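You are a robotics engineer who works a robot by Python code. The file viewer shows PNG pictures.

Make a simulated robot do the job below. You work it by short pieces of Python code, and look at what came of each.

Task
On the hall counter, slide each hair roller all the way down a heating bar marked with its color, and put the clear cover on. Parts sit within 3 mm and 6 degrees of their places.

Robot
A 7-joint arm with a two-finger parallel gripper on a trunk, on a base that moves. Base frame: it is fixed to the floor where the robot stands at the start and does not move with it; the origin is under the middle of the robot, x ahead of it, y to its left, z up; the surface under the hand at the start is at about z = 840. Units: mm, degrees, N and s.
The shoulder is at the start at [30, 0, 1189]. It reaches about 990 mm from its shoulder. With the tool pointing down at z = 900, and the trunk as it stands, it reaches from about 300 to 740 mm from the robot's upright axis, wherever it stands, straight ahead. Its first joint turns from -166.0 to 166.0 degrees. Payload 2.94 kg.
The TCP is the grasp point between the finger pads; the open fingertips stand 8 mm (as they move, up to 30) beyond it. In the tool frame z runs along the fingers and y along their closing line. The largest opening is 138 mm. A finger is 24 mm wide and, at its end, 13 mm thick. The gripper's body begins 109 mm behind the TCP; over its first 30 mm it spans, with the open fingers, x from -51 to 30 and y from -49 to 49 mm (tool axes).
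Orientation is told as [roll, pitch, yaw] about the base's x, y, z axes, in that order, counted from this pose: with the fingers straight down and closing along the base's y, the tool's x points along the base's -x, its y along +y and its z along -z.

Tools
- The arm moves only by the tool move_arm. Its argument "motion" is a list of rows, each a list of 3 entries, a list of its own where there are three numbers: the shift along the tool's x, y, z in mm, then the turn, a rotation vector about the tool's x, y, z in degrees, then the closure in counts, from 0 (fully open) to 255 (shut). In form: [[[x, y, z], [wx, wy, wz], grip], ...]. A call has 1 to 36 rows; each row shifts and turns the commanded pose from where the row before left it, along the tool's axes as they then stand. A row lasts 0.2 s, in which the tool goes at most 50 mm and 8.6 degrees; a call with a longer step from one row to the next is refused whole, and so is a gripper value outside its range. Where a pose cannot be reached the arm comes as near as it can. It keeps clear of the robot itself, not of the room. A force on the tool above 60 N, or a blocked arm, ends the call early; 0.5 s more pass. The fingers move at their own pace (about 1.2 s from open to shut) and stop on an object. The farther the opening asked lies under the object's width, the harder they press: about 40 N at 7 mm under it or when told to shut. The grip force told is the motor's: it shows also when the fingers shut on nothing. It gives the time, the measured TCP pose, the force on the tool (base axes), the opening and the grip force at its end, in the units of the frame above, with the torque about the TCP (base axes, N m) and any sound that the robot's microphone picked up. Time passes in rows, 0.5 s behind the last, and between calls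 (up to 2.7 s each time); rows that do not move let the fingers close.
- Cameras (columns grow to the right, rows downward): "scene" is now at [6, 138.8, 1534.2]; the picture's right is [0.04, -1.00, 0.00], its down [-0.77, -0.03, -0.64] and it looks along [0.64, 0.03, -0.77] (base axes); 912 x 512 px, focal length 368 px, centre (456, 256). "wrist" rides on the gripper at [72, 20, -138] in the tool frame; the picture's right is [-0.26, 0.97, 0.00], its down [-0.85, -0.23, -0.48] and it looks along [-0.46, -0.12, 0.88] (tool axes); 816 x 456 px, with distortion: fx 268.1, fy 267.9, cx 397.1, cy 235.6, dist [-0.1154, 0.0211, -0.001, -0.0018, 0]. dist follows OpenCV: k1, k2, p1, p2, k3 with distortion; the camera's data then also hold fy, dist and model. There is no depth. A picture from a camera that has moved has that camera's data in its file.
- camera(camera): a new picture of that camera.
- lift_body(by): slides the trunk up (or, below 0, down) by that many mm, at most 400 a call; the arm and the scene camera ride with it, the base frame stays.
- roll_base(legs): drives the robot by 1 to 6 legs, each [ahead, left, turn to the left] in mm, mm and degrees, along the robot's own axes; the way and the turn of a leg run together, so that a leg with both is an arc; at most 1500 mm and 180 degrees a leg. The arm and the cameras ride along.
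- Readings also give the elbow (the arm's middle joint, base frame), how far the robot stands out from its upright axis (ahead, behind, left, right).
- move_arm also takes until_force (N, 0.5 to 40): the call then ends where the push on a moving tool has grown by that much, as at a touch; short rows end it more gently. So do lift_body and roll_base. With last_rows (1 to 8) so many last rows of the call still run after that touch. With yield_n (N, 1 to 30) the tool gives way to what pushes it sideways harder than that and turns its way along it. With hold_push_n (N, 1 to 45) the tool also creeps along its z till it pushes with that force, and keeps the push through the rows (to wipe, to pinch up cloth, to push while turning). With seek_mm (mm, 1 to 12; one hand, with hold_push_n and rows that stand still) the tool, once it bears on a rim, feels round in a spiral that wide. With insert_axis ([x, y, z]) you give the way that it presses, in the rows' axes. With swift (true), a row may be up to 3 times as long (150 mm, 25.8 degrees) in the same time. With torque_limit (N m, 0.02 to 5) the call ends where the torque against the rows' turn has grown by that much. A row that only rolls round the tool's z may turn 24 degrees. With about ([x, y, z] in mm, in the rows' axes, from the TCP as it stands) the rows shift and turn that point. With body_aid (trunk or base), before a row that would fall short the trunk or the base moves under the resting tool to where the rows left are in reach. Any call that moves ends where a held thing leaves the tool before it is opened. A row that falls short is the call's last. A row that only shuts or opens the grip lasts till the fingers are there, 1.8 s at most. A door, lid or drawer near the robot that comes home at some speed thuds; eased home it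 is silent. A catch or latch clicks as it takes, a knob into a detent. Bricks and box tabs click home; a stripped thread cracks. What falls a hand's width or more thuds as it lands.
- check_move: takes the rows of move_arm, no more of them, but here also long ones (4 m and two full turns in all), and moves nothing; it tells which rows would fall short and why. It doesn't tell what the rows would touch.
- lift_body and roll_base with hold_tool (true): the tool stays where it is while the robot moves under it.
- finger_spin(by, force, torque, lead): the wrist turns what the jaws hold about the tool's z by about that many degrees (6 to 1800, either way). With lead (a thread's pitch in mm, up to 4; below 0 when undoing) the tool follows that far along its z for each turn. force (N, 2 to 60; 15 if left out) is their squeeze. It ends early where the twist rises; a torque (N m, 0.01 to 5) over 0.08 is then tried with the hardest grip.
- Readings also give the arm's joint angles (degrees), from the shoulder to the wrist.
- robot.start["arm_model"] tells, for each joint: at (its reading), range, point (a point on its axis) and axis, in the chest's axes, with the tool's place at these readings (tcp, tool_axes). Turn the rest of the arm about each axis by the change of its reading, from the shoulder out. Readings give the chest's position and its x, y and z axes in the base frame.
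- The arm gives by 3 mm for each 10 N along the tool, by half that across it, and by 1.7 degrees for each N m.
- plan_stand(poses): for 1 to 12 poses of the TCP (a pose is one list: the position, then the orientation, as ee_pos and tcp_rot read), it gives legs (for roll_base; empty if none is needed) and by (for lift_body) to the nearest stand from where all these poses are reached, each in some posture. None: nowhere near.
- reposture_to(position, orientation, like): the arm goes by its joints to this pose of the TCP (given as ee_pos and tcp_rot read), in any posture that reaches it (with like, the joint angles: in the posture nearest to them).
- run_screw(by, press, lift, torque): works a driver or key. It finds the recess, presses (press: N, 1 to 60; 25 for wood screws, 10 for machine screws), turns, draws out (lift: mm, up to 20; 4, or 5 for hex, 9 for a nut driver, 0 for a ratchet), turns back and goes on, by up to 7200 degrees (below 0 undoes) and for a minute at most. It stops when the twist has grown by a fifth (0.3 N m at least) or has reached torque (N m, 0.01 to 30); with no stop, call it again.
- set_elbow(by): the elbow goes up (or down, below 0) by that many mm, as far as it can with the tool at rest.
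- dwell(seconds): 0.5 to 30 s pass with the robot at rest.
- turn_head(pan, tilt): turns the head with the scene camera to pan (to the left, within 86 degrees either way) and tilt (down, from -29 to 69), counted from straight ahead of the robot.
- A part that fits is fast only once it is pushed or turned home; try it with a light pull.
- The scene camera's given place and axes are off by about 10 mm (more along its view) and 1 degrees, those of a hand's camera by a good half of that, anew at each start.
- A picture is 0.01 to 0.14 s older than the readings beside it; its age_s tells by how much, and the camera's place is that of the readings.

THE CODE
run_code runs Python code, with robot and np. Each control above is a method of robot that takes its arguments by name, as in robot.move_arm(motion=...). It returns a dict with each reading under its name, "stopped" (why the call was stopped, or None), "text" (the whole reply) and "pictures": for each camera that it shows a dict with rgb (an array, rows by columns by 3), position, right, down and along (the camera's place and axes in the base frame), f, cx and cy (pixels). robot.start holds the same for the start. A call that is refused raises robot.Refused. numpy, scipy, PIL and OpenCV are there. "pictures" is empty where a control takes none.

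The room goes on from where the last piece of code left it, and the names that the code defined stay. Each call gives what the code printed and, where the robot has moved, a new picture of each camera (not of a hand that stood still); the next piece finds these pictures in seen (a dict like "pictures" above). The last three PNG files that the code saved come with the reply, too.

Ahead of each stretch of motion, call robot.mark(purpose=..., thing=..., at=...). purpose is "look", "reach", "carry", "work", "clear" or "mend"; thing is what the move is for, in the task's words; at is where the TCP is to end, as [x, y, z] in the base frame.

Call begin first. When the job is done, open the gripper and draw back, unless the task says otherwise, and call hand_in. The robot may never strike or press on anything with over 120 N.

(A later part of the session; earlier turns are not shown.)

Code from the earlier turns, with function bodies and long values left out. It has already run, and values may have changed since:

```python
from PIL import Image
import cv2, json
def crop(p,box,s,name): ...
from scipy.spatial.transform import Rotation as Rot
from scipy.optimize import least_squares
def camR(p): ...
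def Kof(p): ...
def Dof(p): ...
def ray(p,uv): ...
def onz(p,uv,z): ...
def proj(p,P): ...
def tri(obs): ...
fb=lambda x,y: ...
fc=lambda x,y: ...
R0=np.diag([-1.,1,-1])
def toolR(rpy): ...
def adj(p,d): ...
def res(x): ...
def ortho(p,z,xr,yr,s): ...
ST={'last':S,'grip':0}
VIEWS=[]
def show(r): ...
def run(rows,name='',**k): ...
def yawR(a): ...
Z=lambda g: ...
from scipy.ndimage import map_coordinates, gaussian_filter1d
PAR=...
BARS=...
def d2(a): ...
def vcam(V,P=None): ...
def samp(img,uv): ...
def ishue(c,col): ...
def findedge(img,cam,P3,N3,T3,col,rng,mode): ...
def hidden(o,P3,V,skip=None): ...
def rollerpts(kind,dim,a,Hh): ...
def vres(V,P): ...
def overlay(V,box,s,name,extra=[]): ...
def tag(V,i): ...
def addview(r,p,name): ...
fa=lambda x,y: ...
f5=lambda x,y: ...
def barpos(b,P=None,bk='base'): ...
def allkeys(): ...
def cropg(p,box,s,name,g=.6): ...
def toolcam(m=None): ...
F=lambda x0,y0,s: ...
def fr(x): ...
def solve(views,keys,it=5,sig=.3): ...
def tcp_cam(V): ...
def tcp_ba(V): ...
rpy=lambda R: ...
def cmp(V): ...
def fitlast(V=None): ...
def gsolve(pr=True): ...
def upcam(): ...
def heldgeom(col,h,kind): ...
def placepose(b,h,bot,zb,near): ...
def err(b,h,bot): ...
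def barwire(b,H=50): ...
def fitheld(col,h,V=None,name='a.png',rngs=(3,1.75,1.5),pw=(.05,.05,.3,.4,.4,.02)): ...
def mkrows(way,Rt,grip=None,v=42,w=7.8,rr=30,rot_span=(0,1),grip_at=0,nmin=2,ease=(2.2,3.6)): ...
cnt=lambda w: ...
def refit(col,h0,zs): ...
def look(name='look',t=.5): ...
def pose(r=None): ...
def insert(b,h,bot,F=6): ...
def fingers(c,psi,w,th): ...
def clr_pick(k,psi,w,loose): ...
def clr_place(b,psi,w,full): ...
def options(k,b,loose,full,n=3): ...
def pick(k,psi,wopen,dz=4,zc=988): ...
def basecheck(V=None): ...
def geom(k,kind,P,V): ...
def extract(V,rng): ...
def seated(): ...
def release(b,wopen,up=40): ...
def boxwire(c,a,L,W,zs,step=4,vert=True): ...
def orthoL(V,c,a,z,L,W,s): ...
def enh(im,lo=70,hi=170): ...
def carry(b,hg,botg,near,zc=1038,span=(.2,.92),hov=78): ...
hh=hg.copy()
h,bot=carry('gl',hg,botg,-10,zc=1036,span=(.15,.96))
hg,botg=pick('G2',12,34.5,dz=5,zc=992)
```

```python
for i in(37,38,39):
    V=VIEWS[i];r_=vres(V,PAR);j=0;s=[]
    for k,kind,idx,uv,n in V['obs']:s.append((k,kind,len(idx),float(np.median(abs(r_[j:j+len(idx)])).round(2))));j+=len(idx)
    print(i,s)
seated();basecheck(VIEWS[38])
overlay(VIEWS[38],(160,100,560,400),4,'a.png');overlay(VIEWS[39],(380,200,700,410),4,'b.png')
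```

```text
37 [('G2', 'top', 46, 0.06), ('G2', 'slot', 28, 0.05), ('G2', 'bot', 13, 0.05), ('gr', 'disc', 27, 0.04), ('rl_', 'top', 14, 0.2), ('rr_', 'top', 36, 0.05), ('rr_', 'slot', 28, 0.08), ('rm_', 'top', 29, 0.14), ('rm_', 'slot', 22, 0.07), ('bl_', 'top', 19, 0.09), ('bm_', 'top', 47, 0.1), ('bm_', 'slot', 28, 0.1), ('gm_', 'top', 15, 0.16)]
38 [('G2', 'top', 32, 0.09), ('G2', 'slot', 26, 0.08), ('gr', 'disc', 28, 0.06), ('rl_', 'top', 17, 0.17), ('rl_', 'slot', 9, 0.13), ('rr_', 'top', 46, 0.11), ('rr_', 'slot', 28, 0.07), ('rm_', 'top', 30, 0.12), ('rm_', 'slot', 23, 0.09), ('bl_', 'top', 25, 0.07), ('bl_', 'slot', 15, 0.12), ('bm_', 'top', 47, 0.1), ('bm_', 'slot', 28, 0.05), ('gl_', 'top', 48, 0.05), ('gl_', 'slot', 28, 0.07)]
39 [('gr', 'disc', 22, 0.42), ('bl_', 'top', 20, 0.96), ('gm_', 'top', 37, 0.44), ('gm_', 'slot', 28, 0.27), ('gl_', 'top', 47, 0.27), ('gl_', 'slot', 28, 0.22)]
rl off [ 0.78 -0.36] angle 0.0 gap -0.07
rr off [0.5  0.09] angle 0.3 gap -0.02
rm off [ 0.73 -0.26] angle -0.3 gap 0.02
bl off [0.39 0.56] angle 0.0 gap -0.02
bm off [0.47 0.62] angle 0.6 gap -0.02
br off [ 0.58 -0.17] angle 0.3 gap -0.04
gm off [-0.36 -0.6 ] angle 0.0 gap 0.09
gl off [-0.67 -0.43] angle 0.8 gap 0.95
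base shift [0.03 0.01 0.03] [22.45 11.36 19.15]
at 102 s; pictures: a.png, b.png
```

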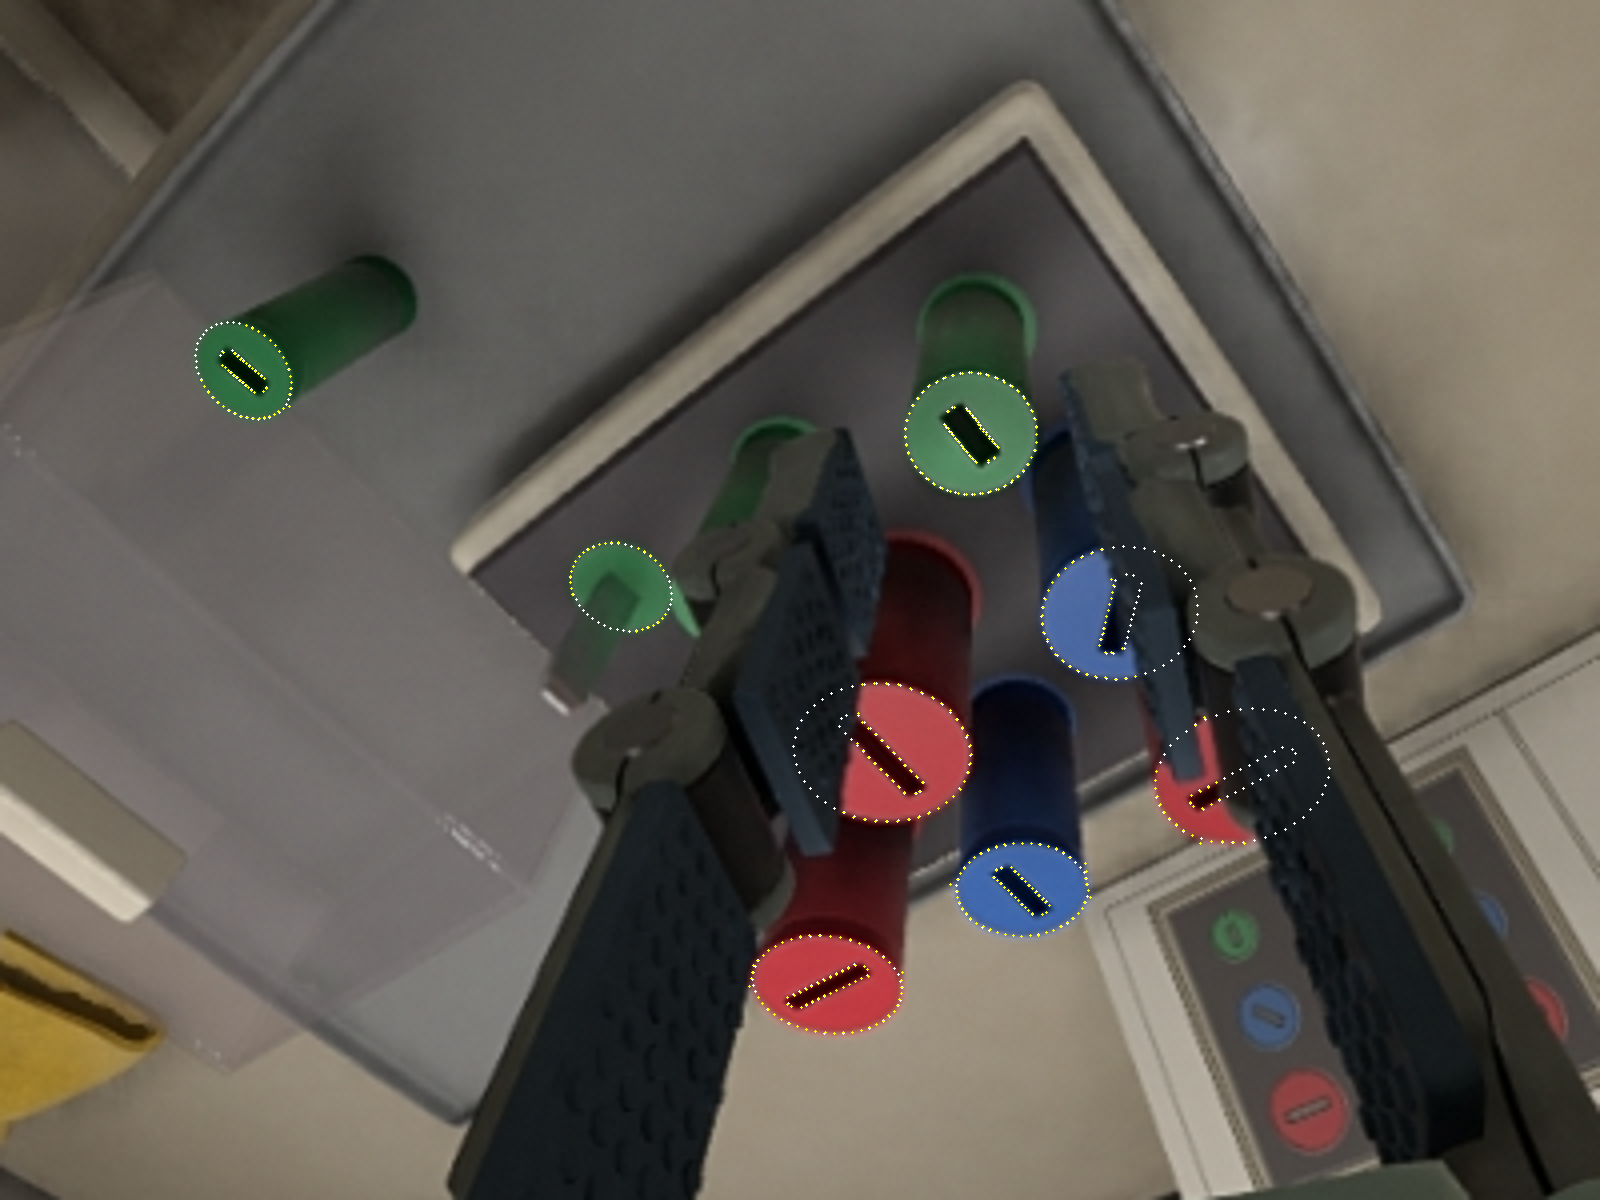

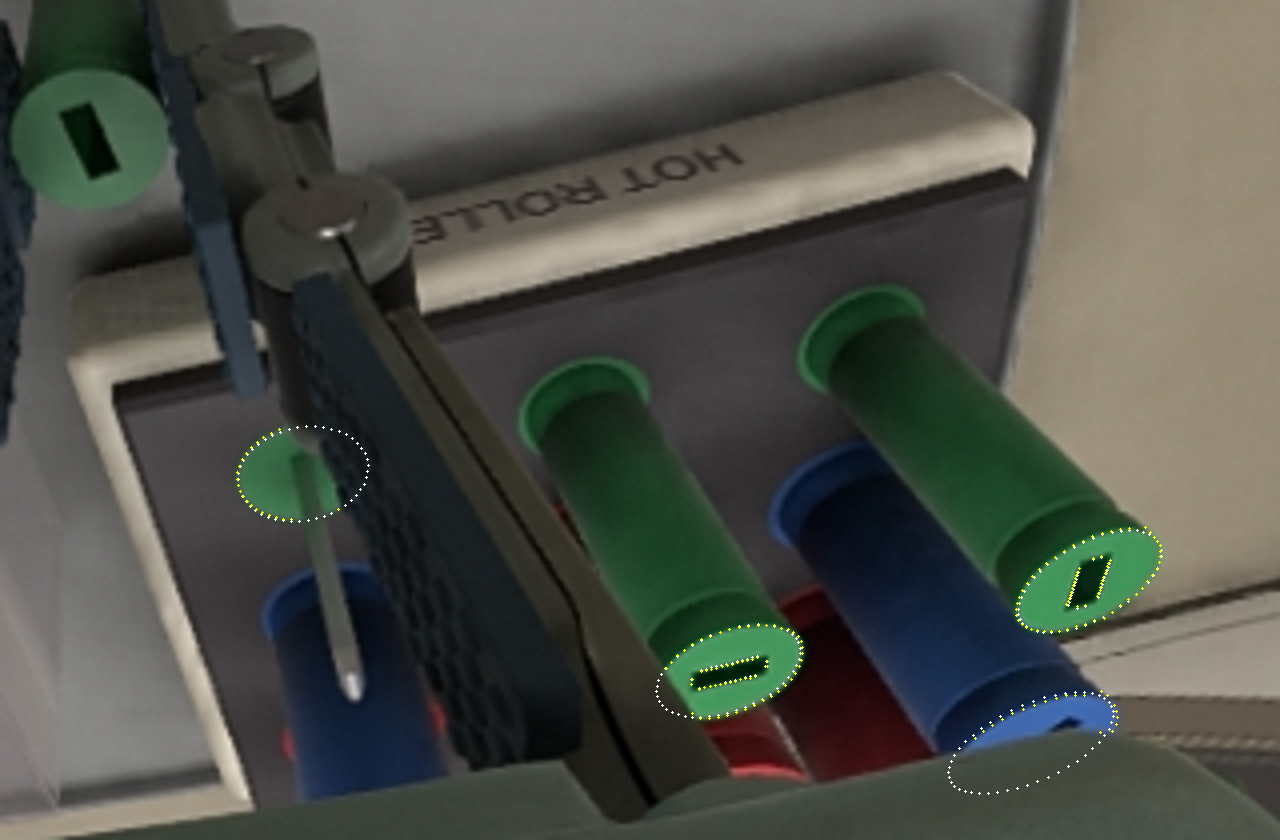

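```python
gsolve(False);fitlast();seated()
hh=hg.copy();hh[2]=-5.4;hh[0]+=.25
hg,botg=fitheld('G',hh,rngs=(1.5,1.5),pw=(.05,.05,30,.4,.4,.02),name=None)
h,bot=carry('gr',hg,botg,5,zc=1036,span=(.3,.96))
r_=vres(VIEWS[-1],PAR);print(np.median(abs(r_)))
overlay(VIEWS[-1],(300,100,620,330),4,'b.png',[barwire('gr')])
```

```text
n 181 med 0.084
39 gripG2 read [456.8 191.8 910.5] [ 0.1  0.3 11.7] cam [455.1  190.33 909.02] [ 0.01  0.3  11.63] ba [455.14 190.31 909.69] [ 0.06  0.33 11.61]
rl off [ 0.79 -0.36] angle 0.0 gap -0.07
rr off [0.5  0.08] angle 0.3 gap -0.01
rm off [ 0.73 -0.26] angle -0.3 gap 0.05
bl off [0.39 0.56] angle 0.0 gap -0.01
bm off [0.46 0.61] angle 0.6 gap 0.0
br off [ 0.58 -0.17] angle 0.3 gap -0.02
gm off [-0.4  -0.58] angle -0.1 gap 0.13
gl off [-0.35 -0.61] angle 0.5 gap 0.1
held [ 0.94 -0.2  -5.4   0.83 -0.08  7.43] bottom [  1.03   0.69 -67.25] n [44, 28, 19] med 0.08
[ 546.05  229.89 1026.99] [-0.83  0.08  5.28]
t 104.3 pos [543.7, 232.4, 1029.2] rot [-1.0, -0.2, 5.4] F [0.0, 0.4, -0.7] M [0.01, -0.05, 0.01] w 23.0 gf 35.4 stop None
   | joints allow a turn about the tool's z of: [190.0, -230.0]
view 40
n 486 med 0.095
40 hov_gr read [ 543.7  232.4 1029.2] [-1.  -0.2  5.4] cam [ 543.46  230.75 1028.15] [-1.08 -0.28  5.41] ba [ 543.05  231.04 1027.28] [-1.09 -0.29  5.37]
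{'mount': array([-1.71, -0.24,  6.59,  0.35, -0.52, -0.41]), 'base': array([581.05, 296.85,  12.72,  47.97,  58.02]), 'zd': array([881.76]), 'ztop': array([903.5])}
40 hov_gr read [ 543.7  232.4 1029.2] [-1.  -0.2  5.4] cam [ 543.46  230.75 1028.15] [-1.08 -0.28  5.41] ba [ 543.09  231.02 1027.31] [-1.09 -0.28  5.38]
held [ 0.92 -0.17 -5.4   0.8  -0.05  7.35] bottom [  0.97   0.68 -67.25] n [45, 23, 19] med 0.074
bottom err along/across bar -2.33 1.42 top -2.64 1.77 height over deck 78.31 angle 0.0
0.09145343135317976
at 104 s; pictures: scene, wrist, a.png, b.png
```

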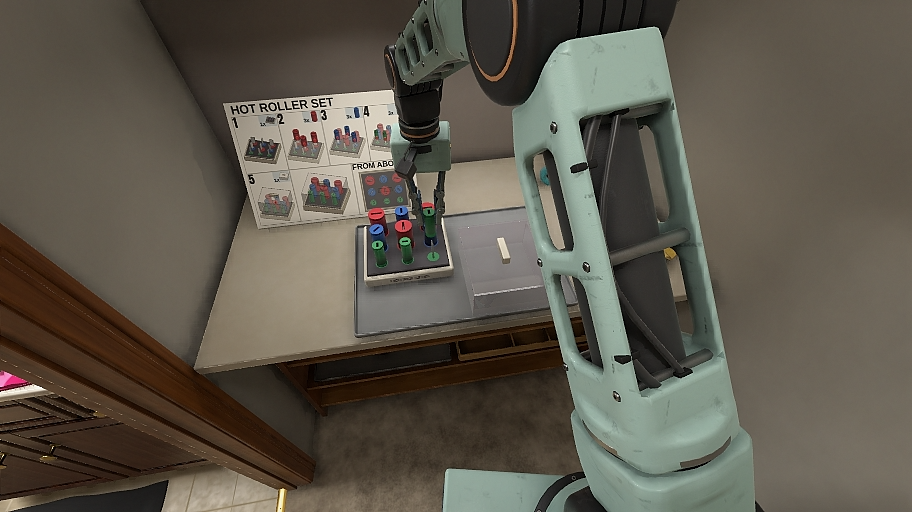

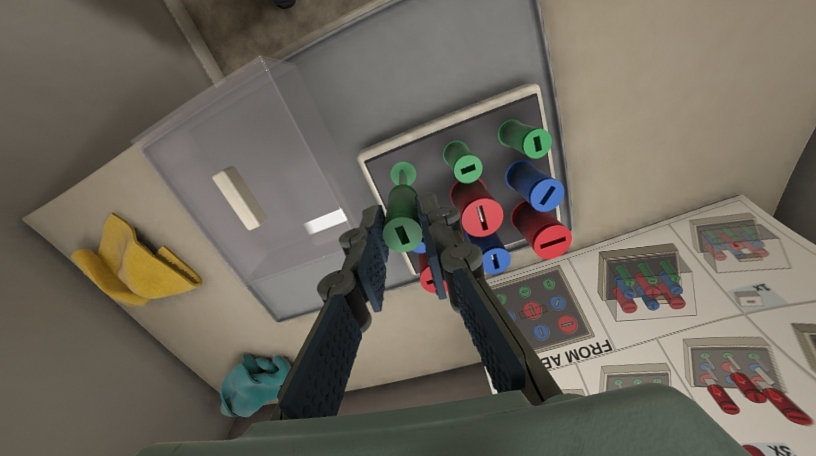

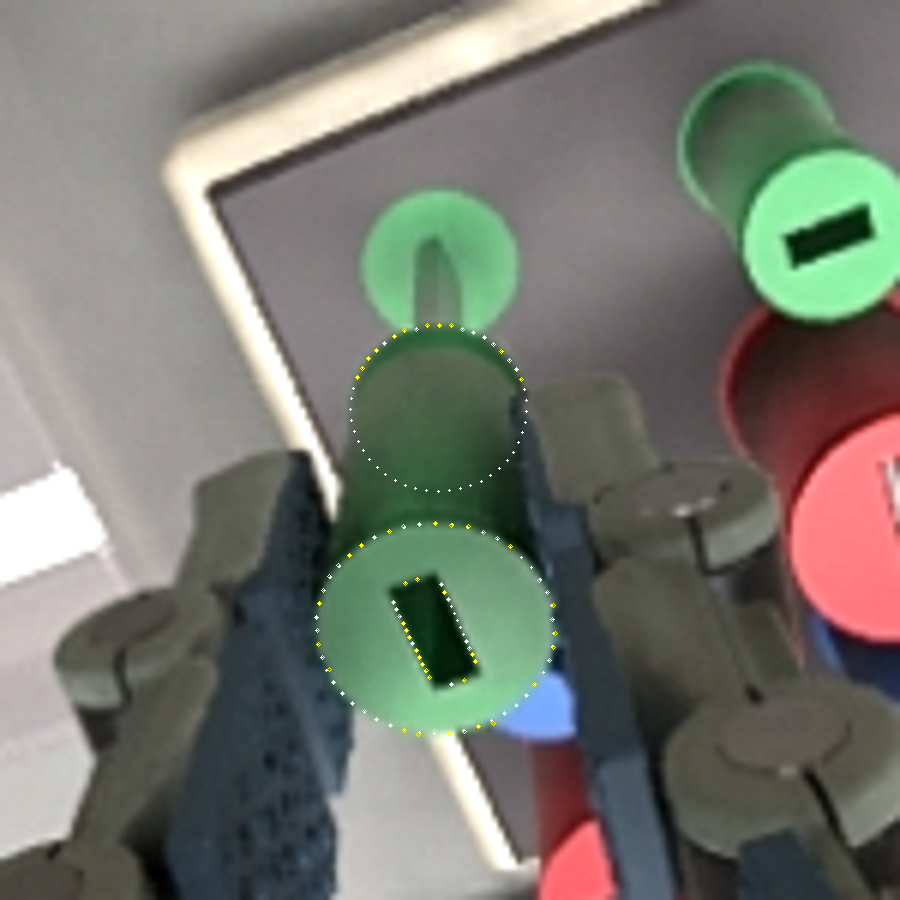

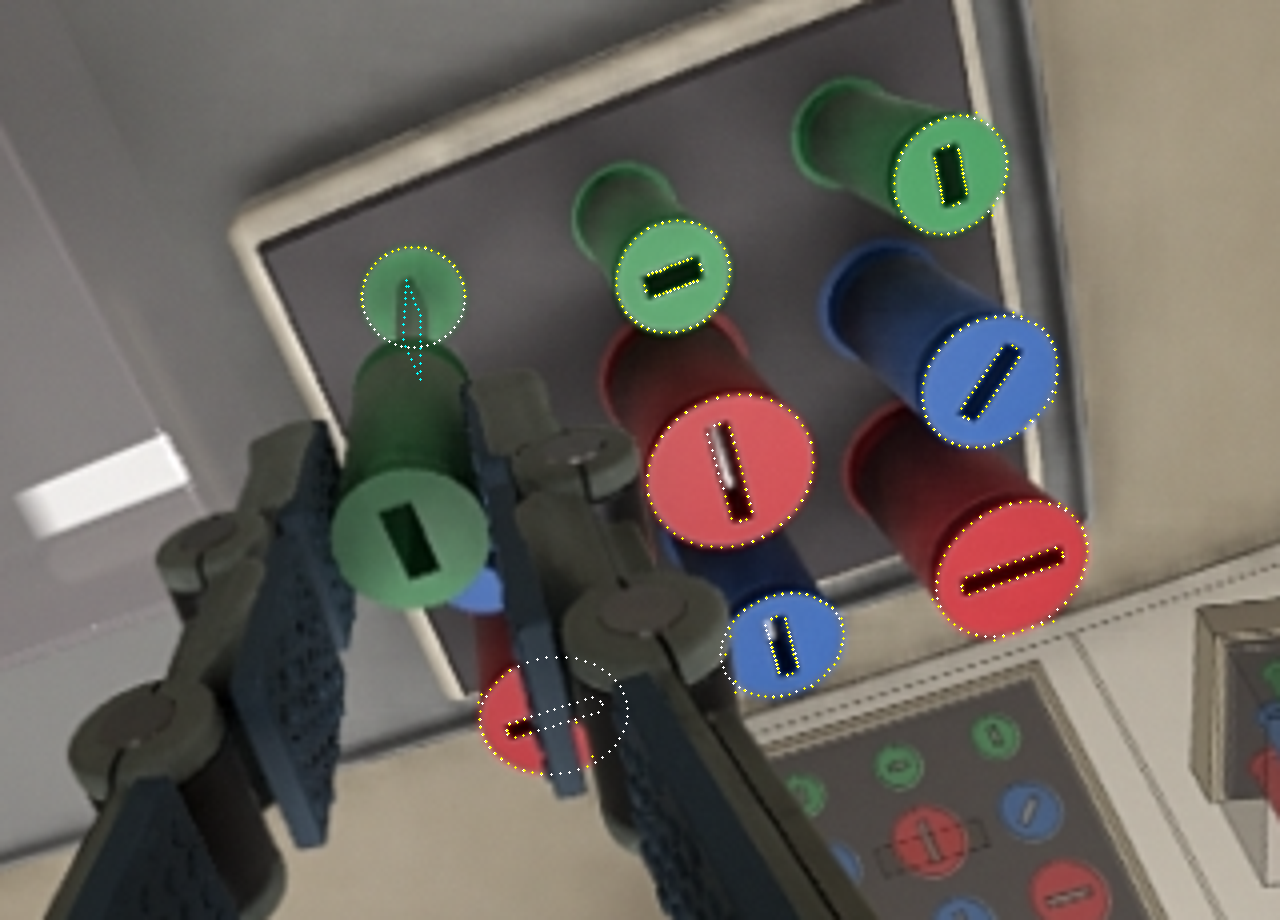

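```python
p,R=pose();T,_=placepose('gr',h,bot,900,5);q=p.copy();q[:2]+=.2*(T[:2]-p[:2]);ST['cmd']=(q,R)
r=insert('gr',h,bot,6)
```

```text
t 108.0 pos [547.7, 229.7, 949.1] rot [-0.7, 0.2, 5.4] F [1.0, -2.0, 0.1] M [-0.1, 0.01, 0.04] w 23.0 gf 35.5 stop None
   | joints allow a turn about the tool's z of: [190.0, -230.0]
view 41
n 565 med 0.083
41 in_gr read [547.7 229.7 949.1] [-0.7  0.2  5.4] cam [548.7  230.93 948.99] [-0.84  0.17  5.32] ba [546.72 230.71 948.87] [-0.79  0.27  5.33]
held [ 0.68 -0.06 -4.8   0.66 -0.16  7.65] bottom [  0.85   0.65 -66.65] n [48, 24, 19] med 0.081
bottom err along/across bar 0.42 0.72 top 0.55 0.85 height over deck 0.46 angle 0.26
at 108 s; pictures: scene, wrist, a.png
```

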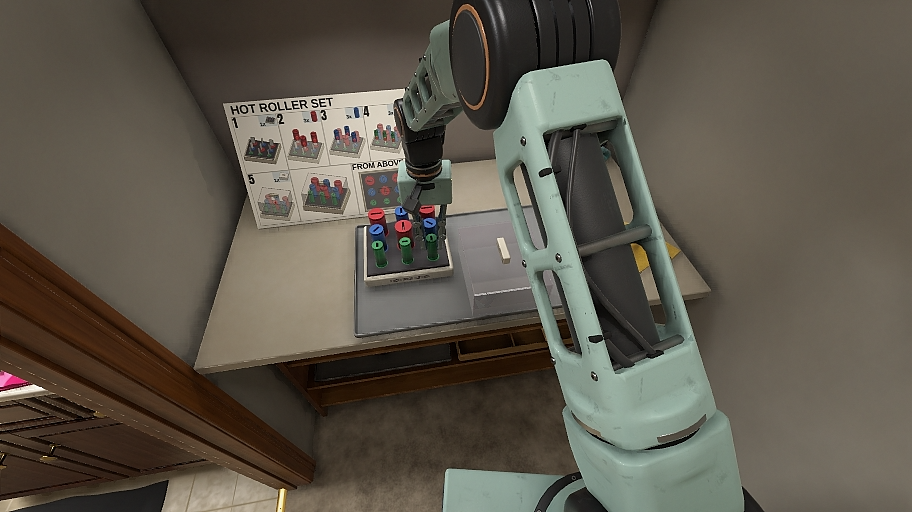

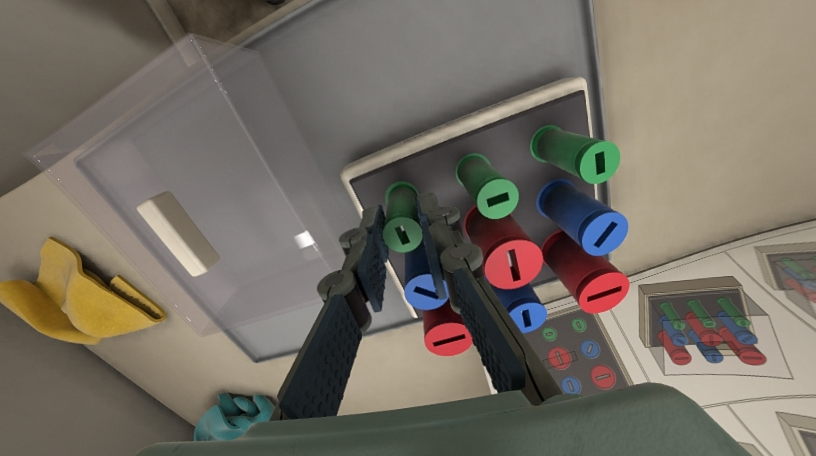

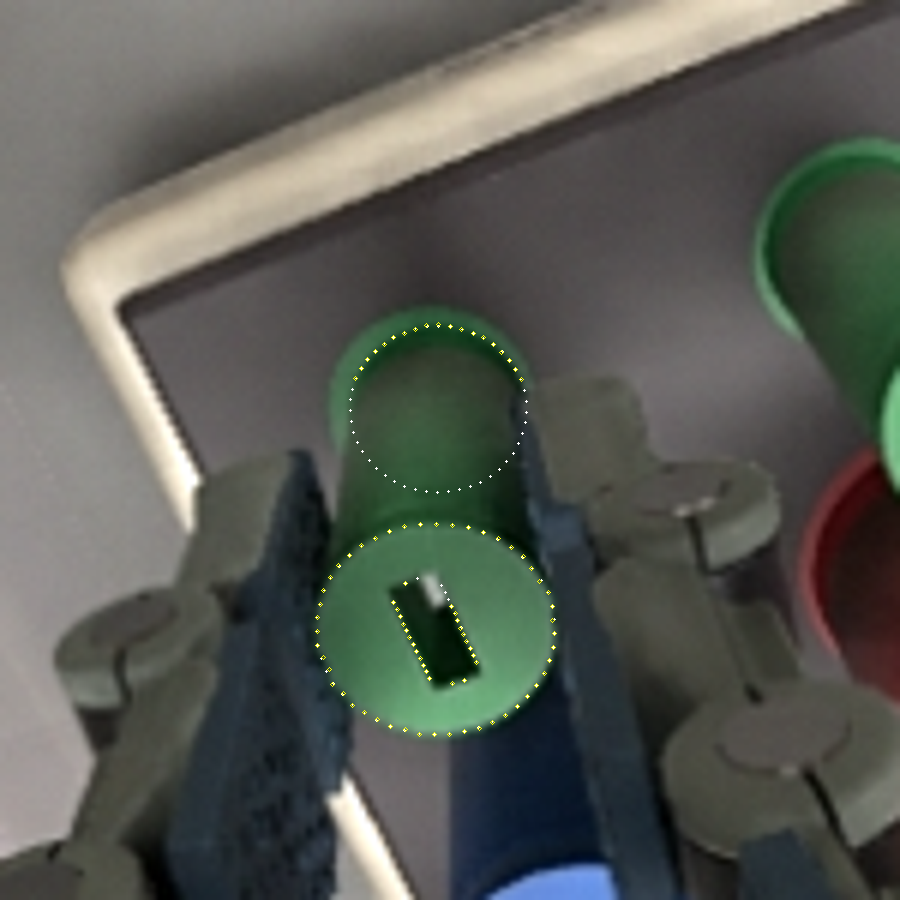

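```python
r=release('gr',34,up=42);gsolve(False);seated()
def lineedge(V,cam,A,B,N,rng,nseg=6,sign=0,thr=2.):
    # edge near segment AB; N = outward normal (3D). profiles are averaged along short pieces
    img=V['p']['rgb'].astype(float);H,W=img.shape[:2];out=[];T=(B-A)/np.linalg.norm(B-A)
    for i in range(nseg):
        t=(i+np.linspace(0,1,15))/nseg;P3=A+(B-A)*t[:,None];c=(P3-cam['position'])@camR(cam)
        if (c[:,2]<=0).any() or (np.hypot(c[:,0],c[:,1])/c[:,2]).max()>1.8:continue
        uv=proj(cam,P3)
        if uv.min()<6 or uv[:,0].max()>W-7 or uv[:,1].max()>385:continue
        tt=proj(cam,P3+.1*T)-uv;tt/=np.linalg.norm(tt,axis=1,keepdims=True);n=np.c_[tt[:,1],-tt[:,0]];n*=np.sign(((proj(cam,P3+.1*N)-uv)*n).sum(1))[:,None]
        s=np.arange(-rng-2,rng+2.01,.1);pr=samp(img,uv[:,None]+n[:,None]*s[None,:,None]);Y=pr@[.3,.59,.11]
        f_=np.concatenate([Y[...,None],(pr-Y[...,None])*1.5],-1);gg=np.median(gaussian_filter1d(f_,5,axis=1,order=1),axis=0)*10
        g=gg[:,0]*sign if sign else np.linalg.norm(gg,axis=1);g[abs(s)>rng]=0;k=g.argmax()
        if g[k]>thr and abs(s[k])<rng-.15:out.append((t[7],uv[7]+n[7]*s[k],n[7],g[k]))
    return out
def side(c,a,L,W,j,m=8):
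    N=d2(a+90*j);T=d2(a+90*j+90);e,l=(L/2,W/2) if j%2==0 else (W/2,L/2);M=np.array([c[0],c[1],0])+N*e
    return M-T*(l-m),M+T*(l-m),N
def fitbox(x,views,rngs,sign,thr,m=8,nseg=6,pw=None):
    x=np.array(x,float);x0=x.copy();pw=np.full(7,.01) if pw is None else np.array(pw)
    def seg(x,j,low):
        A,B,N=side(x[:2],x[2],x[3],x[4],j,m);z=[0,0,x[6] if low else x[5]];return A+z,B+z,N
    for rng in rngs:
        ob=[]
        for i in views:
            V=VIEWS[i];cam=vcam(V)
            for j in range(4):
                A,B,N=seg(x,j,0);low=(cam['position']-A)@N>0;e=lineedge(V,cam,*seg(x,j,low),rng,nseg,sign,thr)
                if e:ob.append((cam,j,low,np.array([q[0] for q in e]),np.array([q[1] for q in e]),np.array([q[2] for q in e])))
        def f(x):
            r=[]
            for cam,j,low,t,uv,n in ob:A,B,N=seg(x,j,low);r.append(((proj(cam,A+(B-A)*t[:,None])-uv)*n).sum(1))
            return np.concatenate(r+[(x-x0)*pw])
        o=least_squares(f,x,loss='cauchy',f_scale=.25);x=o.x
    print(x,'n',len(o.fun),'med',np.median(abs(o.fun)).round(3));return x
B=PAR['base']
DECK=fitbox([B[0],B[1],B[2],154,184,881.5,876],[1,2,3,4,5,6,9,12,14,15,16,17,18,19,20,21,22,23,24,25,26,28,29,30,32,33,34,36,37,40,41,42],(4,2,1.5),1,15)
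good=[0,1,2,3,7,9,12,13,14,23,27,28,29,30,32,33,34,40,41,42]
CV=fitbox([532.3,76,12.8,192,162,917.5,841.6],good,(4,2,1.5),0,2)
HD=fitbox([532.3,76,12.8,60,16,937,917.5],good,(4,2,1.5),0,6,m=4,nseg=2)
print('late only');fitbox(CV,[40,41,42],(3,1.5),0,2,pw=[.01,.01,.01,9,9,9,9]);fitbox(HD,[40,41,42],(3,1.5),0,6,m=4,nseg=2,pw=[.01,.01,.01,9,9,9,9]);print(B)
for i,nm,box in[(42,'a.png',(20,0,420,340)),(12,'b.png',(40,0,600,240))]:
    overlay(dict(VIEWS[i],obs=[]),box,3,nm,[boxwire(DECK,DECK[2],DECK[3],DECK[4],DECK[5:]),boxwire(CV,CV[2],CV[3],CV[4],CV[5:],6),boxwire(HD,HD[2],HD[3],HD[4],HD[5:])])
```

```text
t 109.6 pos [547.8, 233.0, 990.8] rot [-0.7, 0.2, 5.4] F [-0.4, 0.3, -0.1] M [-0.03, 0.02, 0.01] w 33.5 gf 0.1 stop None
   | joints allow a turn about the tool's z of: [190.0, -230.0]
view 42
n 596 med 0.098
42 up_gr read [547.8 233.  990.8] [-0.7  0.2  5.4] cam [547.51 231.87 990.11] [-0.68  0.11  5.28] ba [546.13 232.69 989.82] [-0.72  0.16  5.37]
rl off [ 0.79 -0.36] angle 0.0 gap -0.06
rr off [0.49 0.1 ] angle 0.3 gap 0.01
rm off [ 0.72 -0.25] angle -0.3 gap 0.08
bl off [0.39 0.56] angle 0.0 gap 0.01
bm off [0.46 0.62] angle 0.5 gap 0.02
br off [ 0.58 -0.15] angle 0.4 gap 0.01
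gm off [-0.35 -0.59] angle 0.1 gap 0.13
gl off [-0.37 -0.63] angle 0.3 gap 0.12
gr off [0.36 0.91] angle -0.4 gap 0.62
[583.05 297.37  12.73 154.8  182.92 879.54 873.52] n 499 med 0.097
[530.37  76.69  12.56 189.08 161.68 920.77 840.89] n 288 med 0.215
[530.17  77.    12.59  58.31  13.94 940.08 921.61] n 118 med 0.1
late only
[530.51  76.69  12.6  189.09 161.68 920.79 840.89] n 58 med 0.114
[530.18  77.03  12.5   58.31  13.94 940.08 921.61] n 31 med 0.073
[581.1  296.92  12.73  47.97  58.01]
at 110 s; pictures: scene, wrist, a.png, b.png
```

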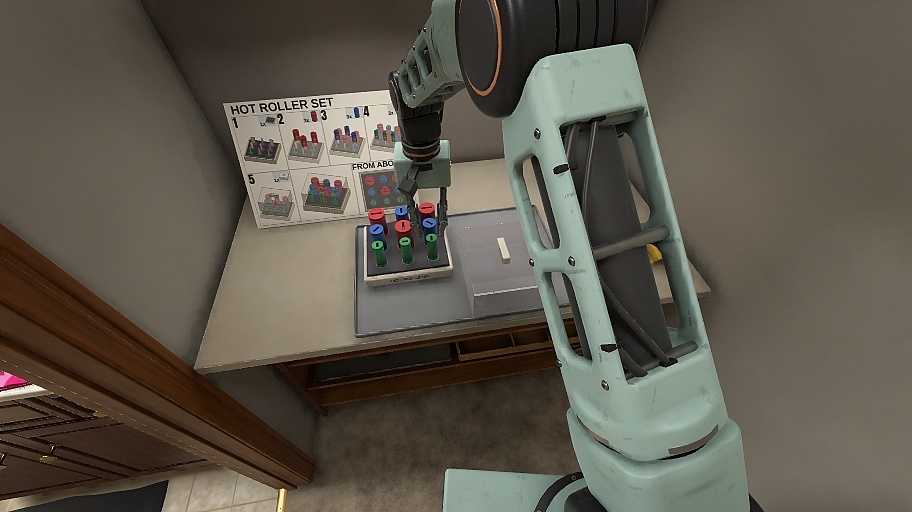

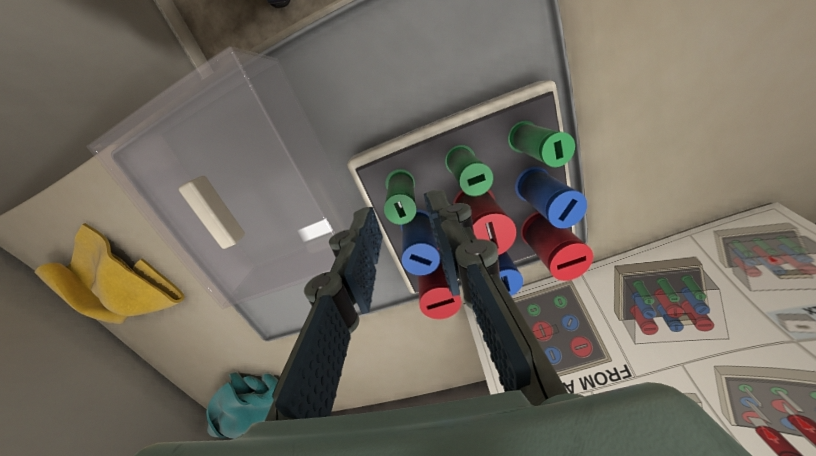

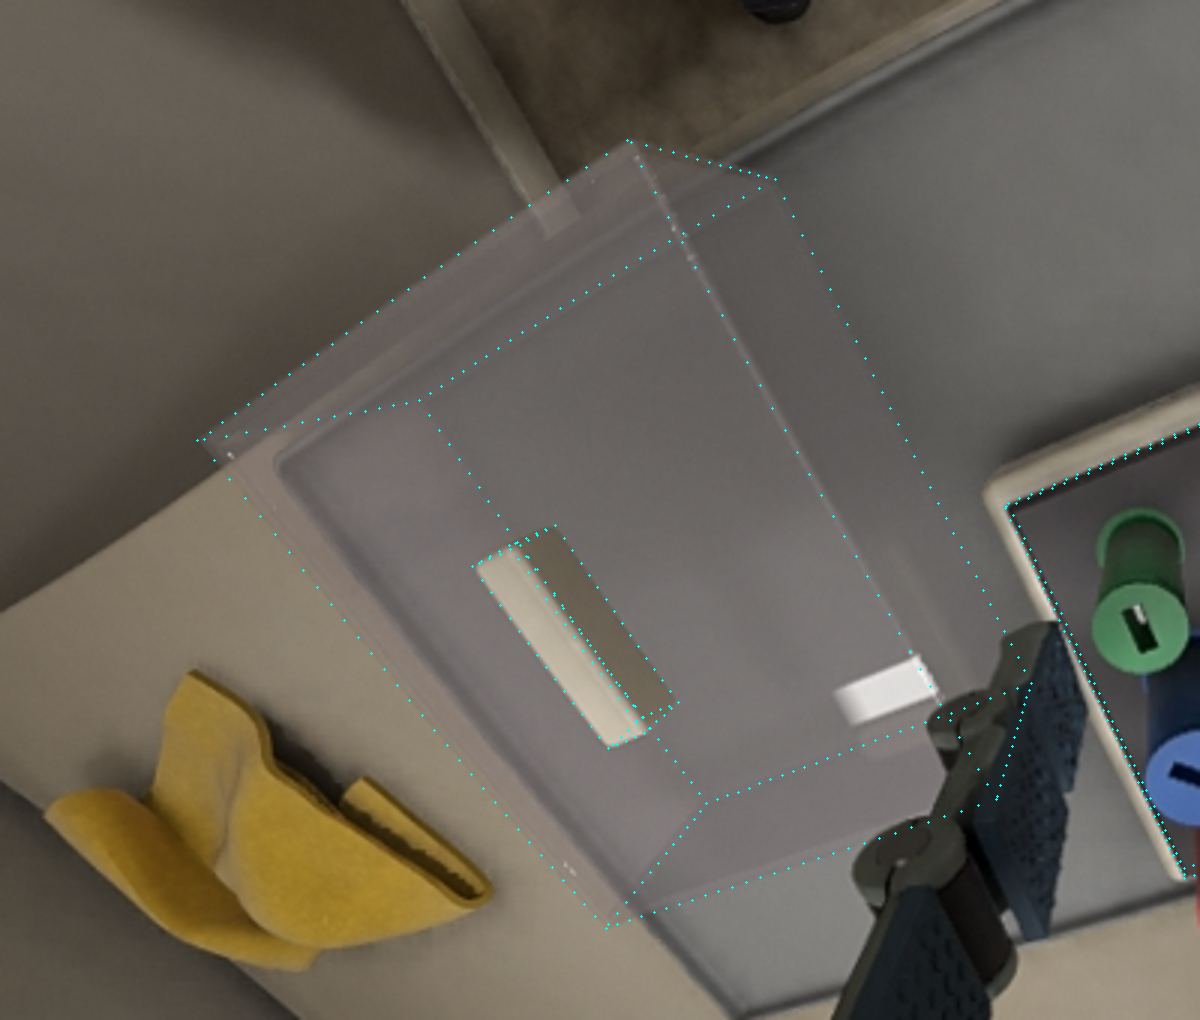

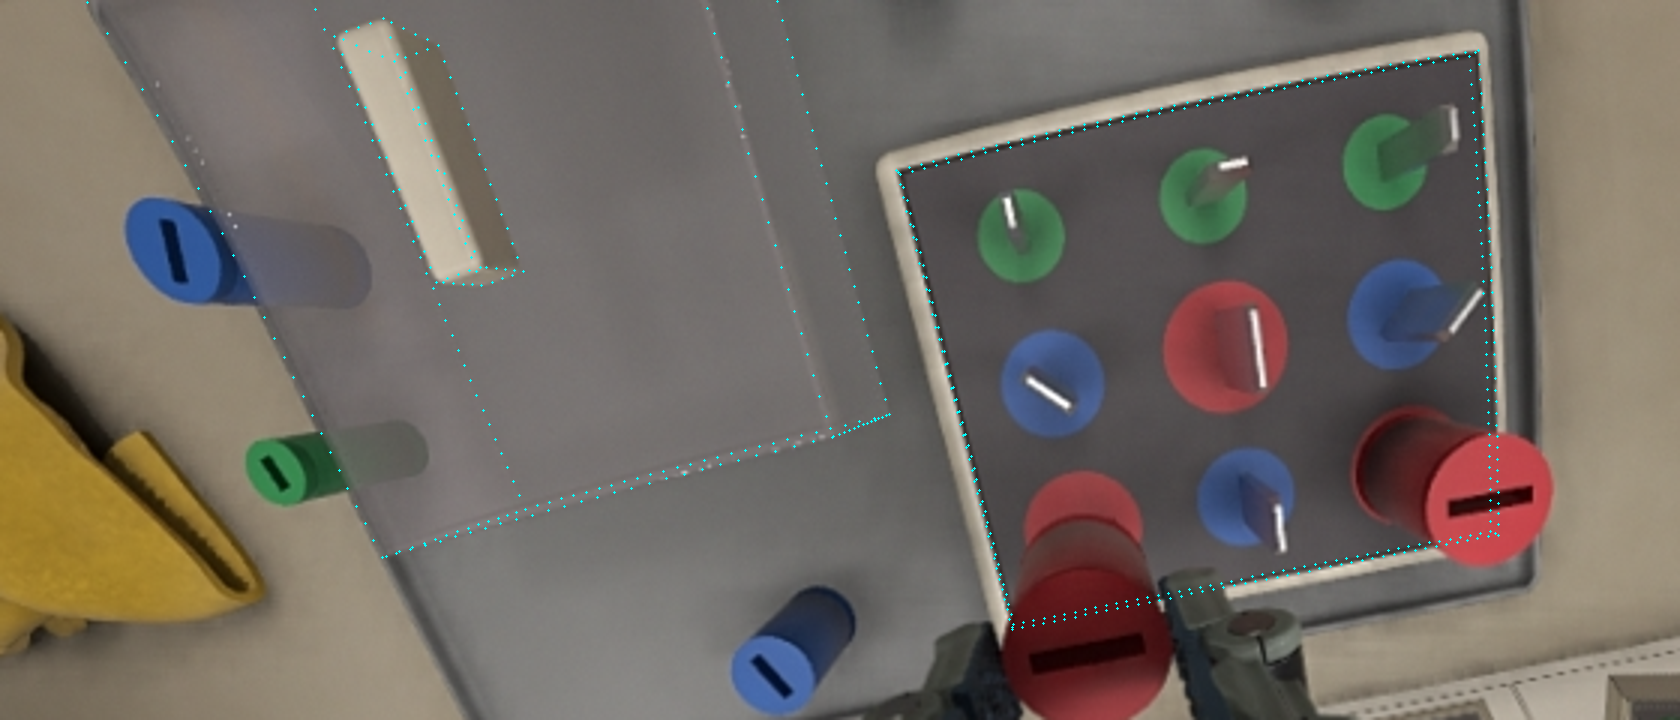

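```python
T=[530.3,76.9,955.5]
robot.mark(purpose='reach',thing='clear cover',at=[530,77,955])
g=cnt(32)
rows=mkrows([[T[0],T[1],995],T],yawR(12.57),grip=g,rr=22,v=36,rot_span=(0,.7),ease=(2.2,4))+[Z(g),Z(cnt(4))]
r=run(rows,'gripCover');fitlast()
```

```text
t 112.4 pos [531.1, 77.1, 955.9] rot [0.0, 0.3, 12.6] F [0.0, 1.3, -0.2] M [-0.05, 0.1, -0.01] w 16.1 gf 40.0 stop None
   | mean force: [-0.15, 0.49, 0.01]
   | joints allow a turn about the tool's z of: [220.0, -210.0]
view 43
n 620 med 0.106
43 gripCover read [531.1  77.1 955.9] [-0.   0.3 12.6] cam [530.92  76.57 955.4 ] [ 0.01  0.32 12.53] ba [530.83  76.63 954.93] [-0.04  0.37 12.54]
at 112 s; pictures: scene, wrist
```

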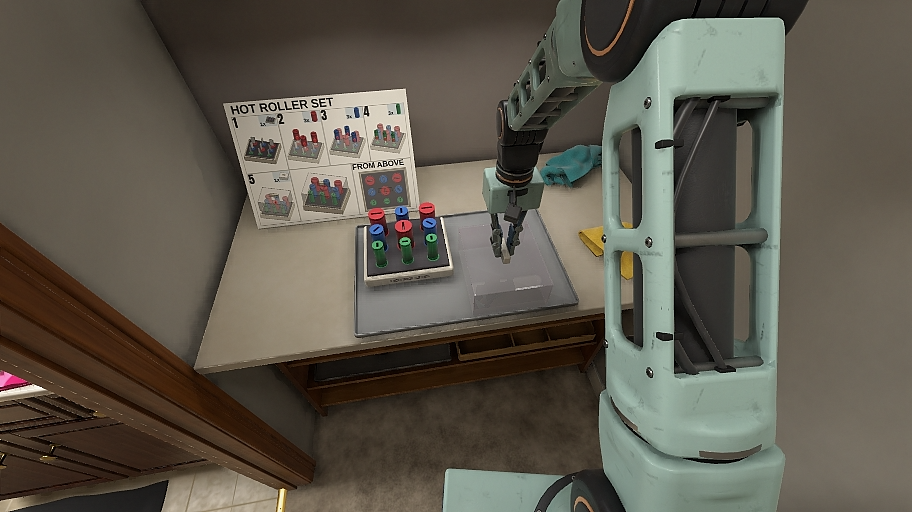

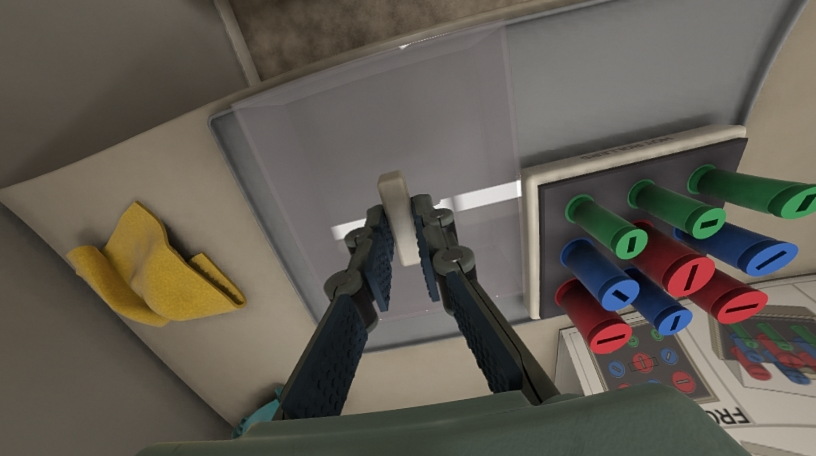

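```python
CV2=fitbox(CV,[43],(3,1.5),0,2,nseg=10,pw=[.01,.01,.01,30,30,30,30])
p,R=pose();U=R@R0.T;CH=CV[5]-841.6
Rz=lambda a:Rot.from_euler('z',a,degrees=True).as_matrix()
cg=np.r_[U.T@(np.array([CV2[0],CV2[1],CV[5]])-p),np.degrees(Rot.from_matrix(U.T@Rz(CV2[2])).as_rotvec())];print('in hand',cg,CH)
def fitcover(c,V=None,rngs=(3,1.5,1.5),name='a.png',pw=(.02,.02,.02,.05,.05,.02)):
    V=V or VIEWS[-1];cam=upcam();c=np.array(c,float);c0=c.copy()
    def seg(c,j):
        A,B,N=side([0,0],0,CV[3],CV[4],j,6);Q=Rot.from_rotvec(np.radians(c[3:])).as_matrix();return Q@A+c[:3],Q@B+c[:3],Q@N
    for rng in rngs:
        ob=[]
        for j in range(4):
            e=lineedge(V,cam,*seg(c,j),rng,14,0,2)
            if e:ob.append((j,np.array([q[0] for q in e]),np.array([q[1] for q in e]),np.array([q[2] for q in e])))
        def f(c):
            r=[]
            for j,t,uv,n in ob:A,B,N=seg(c,j);r.append(((proj(cam,A+(B-A)*t[:,None])-uv)*n).sum(1))
            return np.concatenate(r+[(c-c0)*pw])
        o=least_squares(f,c,loss='cauchy',f_scale=.25);c=o.x
    print('cover',c,[len(q[1]) for q in ob],np.median(abs(o.fun)).round(3))
    box=(200,0,560,360);s=3;im=np.array(Image.fromarray(enh(V['p']['rgb'],30,190)).crop(box).resize((360*s,360*s),Image.BICUBIC));g=lambda q:tuple(int(v) for v in np.round((q-box[:2]+.5)*s-.5))
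    Q=Rot.from_rotvec(np.radians(c[3:])).as_matrix()
    for q in proj(cam,boxwire([0,0],0,CV[3],CV[4],[0,-CH],6)@Q.T+c[:3]):cv2.circle(im,g(q),1,(0,255,255),-1)
    for j,t,uv,n in ob:
        for q in uv:cv2.circle(im,g(q),3,(255,255,0),1)
    if name:Image.fromarray(im).save(name)
    return c
cf0=fitcover(cg)
def coverpose(c,zb,a=90):
    Q=Rot.from_rotvec(np.radians(c[3:])).as_matrix();U=Rz(DECK[2]+a)@Q.T
    return np.array([DECK[0],DECK[1],zb+CH])-U@c[:3],U@R0
T,Rt=coverpose(cg,962);print(T,rpy(Rt))
rows=mkrows([[p[0],p[1],1092],[T[0],T[1],1090],T],Rt,rr=28,v=32,w=7,rot_span=(.31,.98),ease=(3,3.6))
print(len(rows),robot.check_move(motion=rows)['text'])
for P_,R_ in zip(ST['P'],ST['Rs']):
    Wc=(boxwire([0,0],0,CV[3],CV[4],[-CH],500,False)+cg[:3])@(R_@R0.T).T+P_;print(P_,rpy(R_)[2].round(),Wc.min(0),Wc.max(0))
print(onz(vcam(VIEWS[12]),[[429,237],[709,191]],841))
```

```text
[529.74  77.1   12.49 189.08 161.68 920.77 840.89] n 35 med 0.115
in hand [ -0.74   0.71 -34.16   0.04  -0.37  -0.06] 79.17360354235973
cover [ -0.93   0.15 -35.52  -0.11  -0.36  -0.03] [9, 12, 12, 13] 0.108
[ 583.51  298.46 1075.33] [ -0.04   0.37 102.79]
23 every row is in reach
[530.83  76.63 954.93] 13.0 [419.42 -22.51 840.93] [639.09 176.37 842.27]
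[530.83  76.63 959.75] 13.0 [419.42 -22.51 845.76] [639.09 176.37 847.1 ]
[530.83  76.63 970.61] 13.0 [419.42 -22.51 856.62] [639.09 176.37 857.96]
[530.83  76.63 987.51] 13.0 [419.42 -22.51 873.52] [639.09 176.37 874.85]
[ 530.83   76.63 1005.61] 13.0 [419.42 -22.51 891.62] [639.09 176.37 892.95]
[ 530.83   76.63 1023.71] 13.0 [419.42 -22.51 909.72] [639.09 176.37 911.05]
[ 530.83   76.63 1041.81] 13.0 [419.42 -22.51 927.82] [639.09 176.37 929.15]
[ 530.83   76.63 1059.91] 13.0 [419.42 -22.51 945.92] [639.09 176.37 947.26]
[ 531.37   78.91 1077.73] 16.0 [416.37 -25.   963.74] [643.19 183.21 965.07]
[ 534.3    91.24 1089.84] 23.0 [414.1  -20.08 975.85] [651.29 202.57 977.19]
[ 538.43  108.65 1091.71] 30.0 [414.69  -8.56 977.72] [659.   225.5  979.05]
[ 542.61  126.26 1091.55] 36.0 [417.     4.76 977.56] [665.11 247.04 978.9 ]
[ 546.8   143.87 1091.39] 43.0 [421.02  19.72 977.4 ] [669.56 266.94 978.74]
[ 550.98  161.48 1091.23] 50.0 [426.76  36.38 977.24] [672.34 285.16 978.58]
[ 555.16  179.09 1091.08] 56.0 [434.19  54.75 977.08] [673.46 301.69 978.42]
[ 559.34  196.71 1090.92] 63.0 [443.26  74.8  976.92] [672.97 316.55 978.26]
[ 563.53  214.32 1090.76] 70.0 [453.92  96.52 976.77] [670.94 329.79 978.1 ]
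[ 567.71  231.93 1090.6 ] 76.0 [466.07 119.84 976.61] [667.44 341.45 977.94]
[ 571.89  249.54 1090.44] 83.0 [479.6  144.69 976.45] [662.58 351.62 977.78]
[ 576.08  267.15 1090.28] 90.0 [494.39 170.96 976.29] [656.49 360.4  977.63]
[ 580.25  284.73 1089.49] 97.0 [488.68 180.04 975.5 ] [670.91 386.35 976.84]
[ 583.11  296.78 1085.82] 101.0 [484.87 186.57 971.83] [680.71 403.86 973.16]
[ 583.51  298.46 1078.34] 103.0 [483.46 186.8  964.35] [682.98 406.97 965.69]
[ 583.51  298.46 1075.33] 103.0 [483.46 186.8  961.33] [682.98 406.97 962.67]
[[729.84 290.94 841.  ]
 [652.49 694.19 841.  ]]
at 112 s; pictures: scene, wrist, a.png
```

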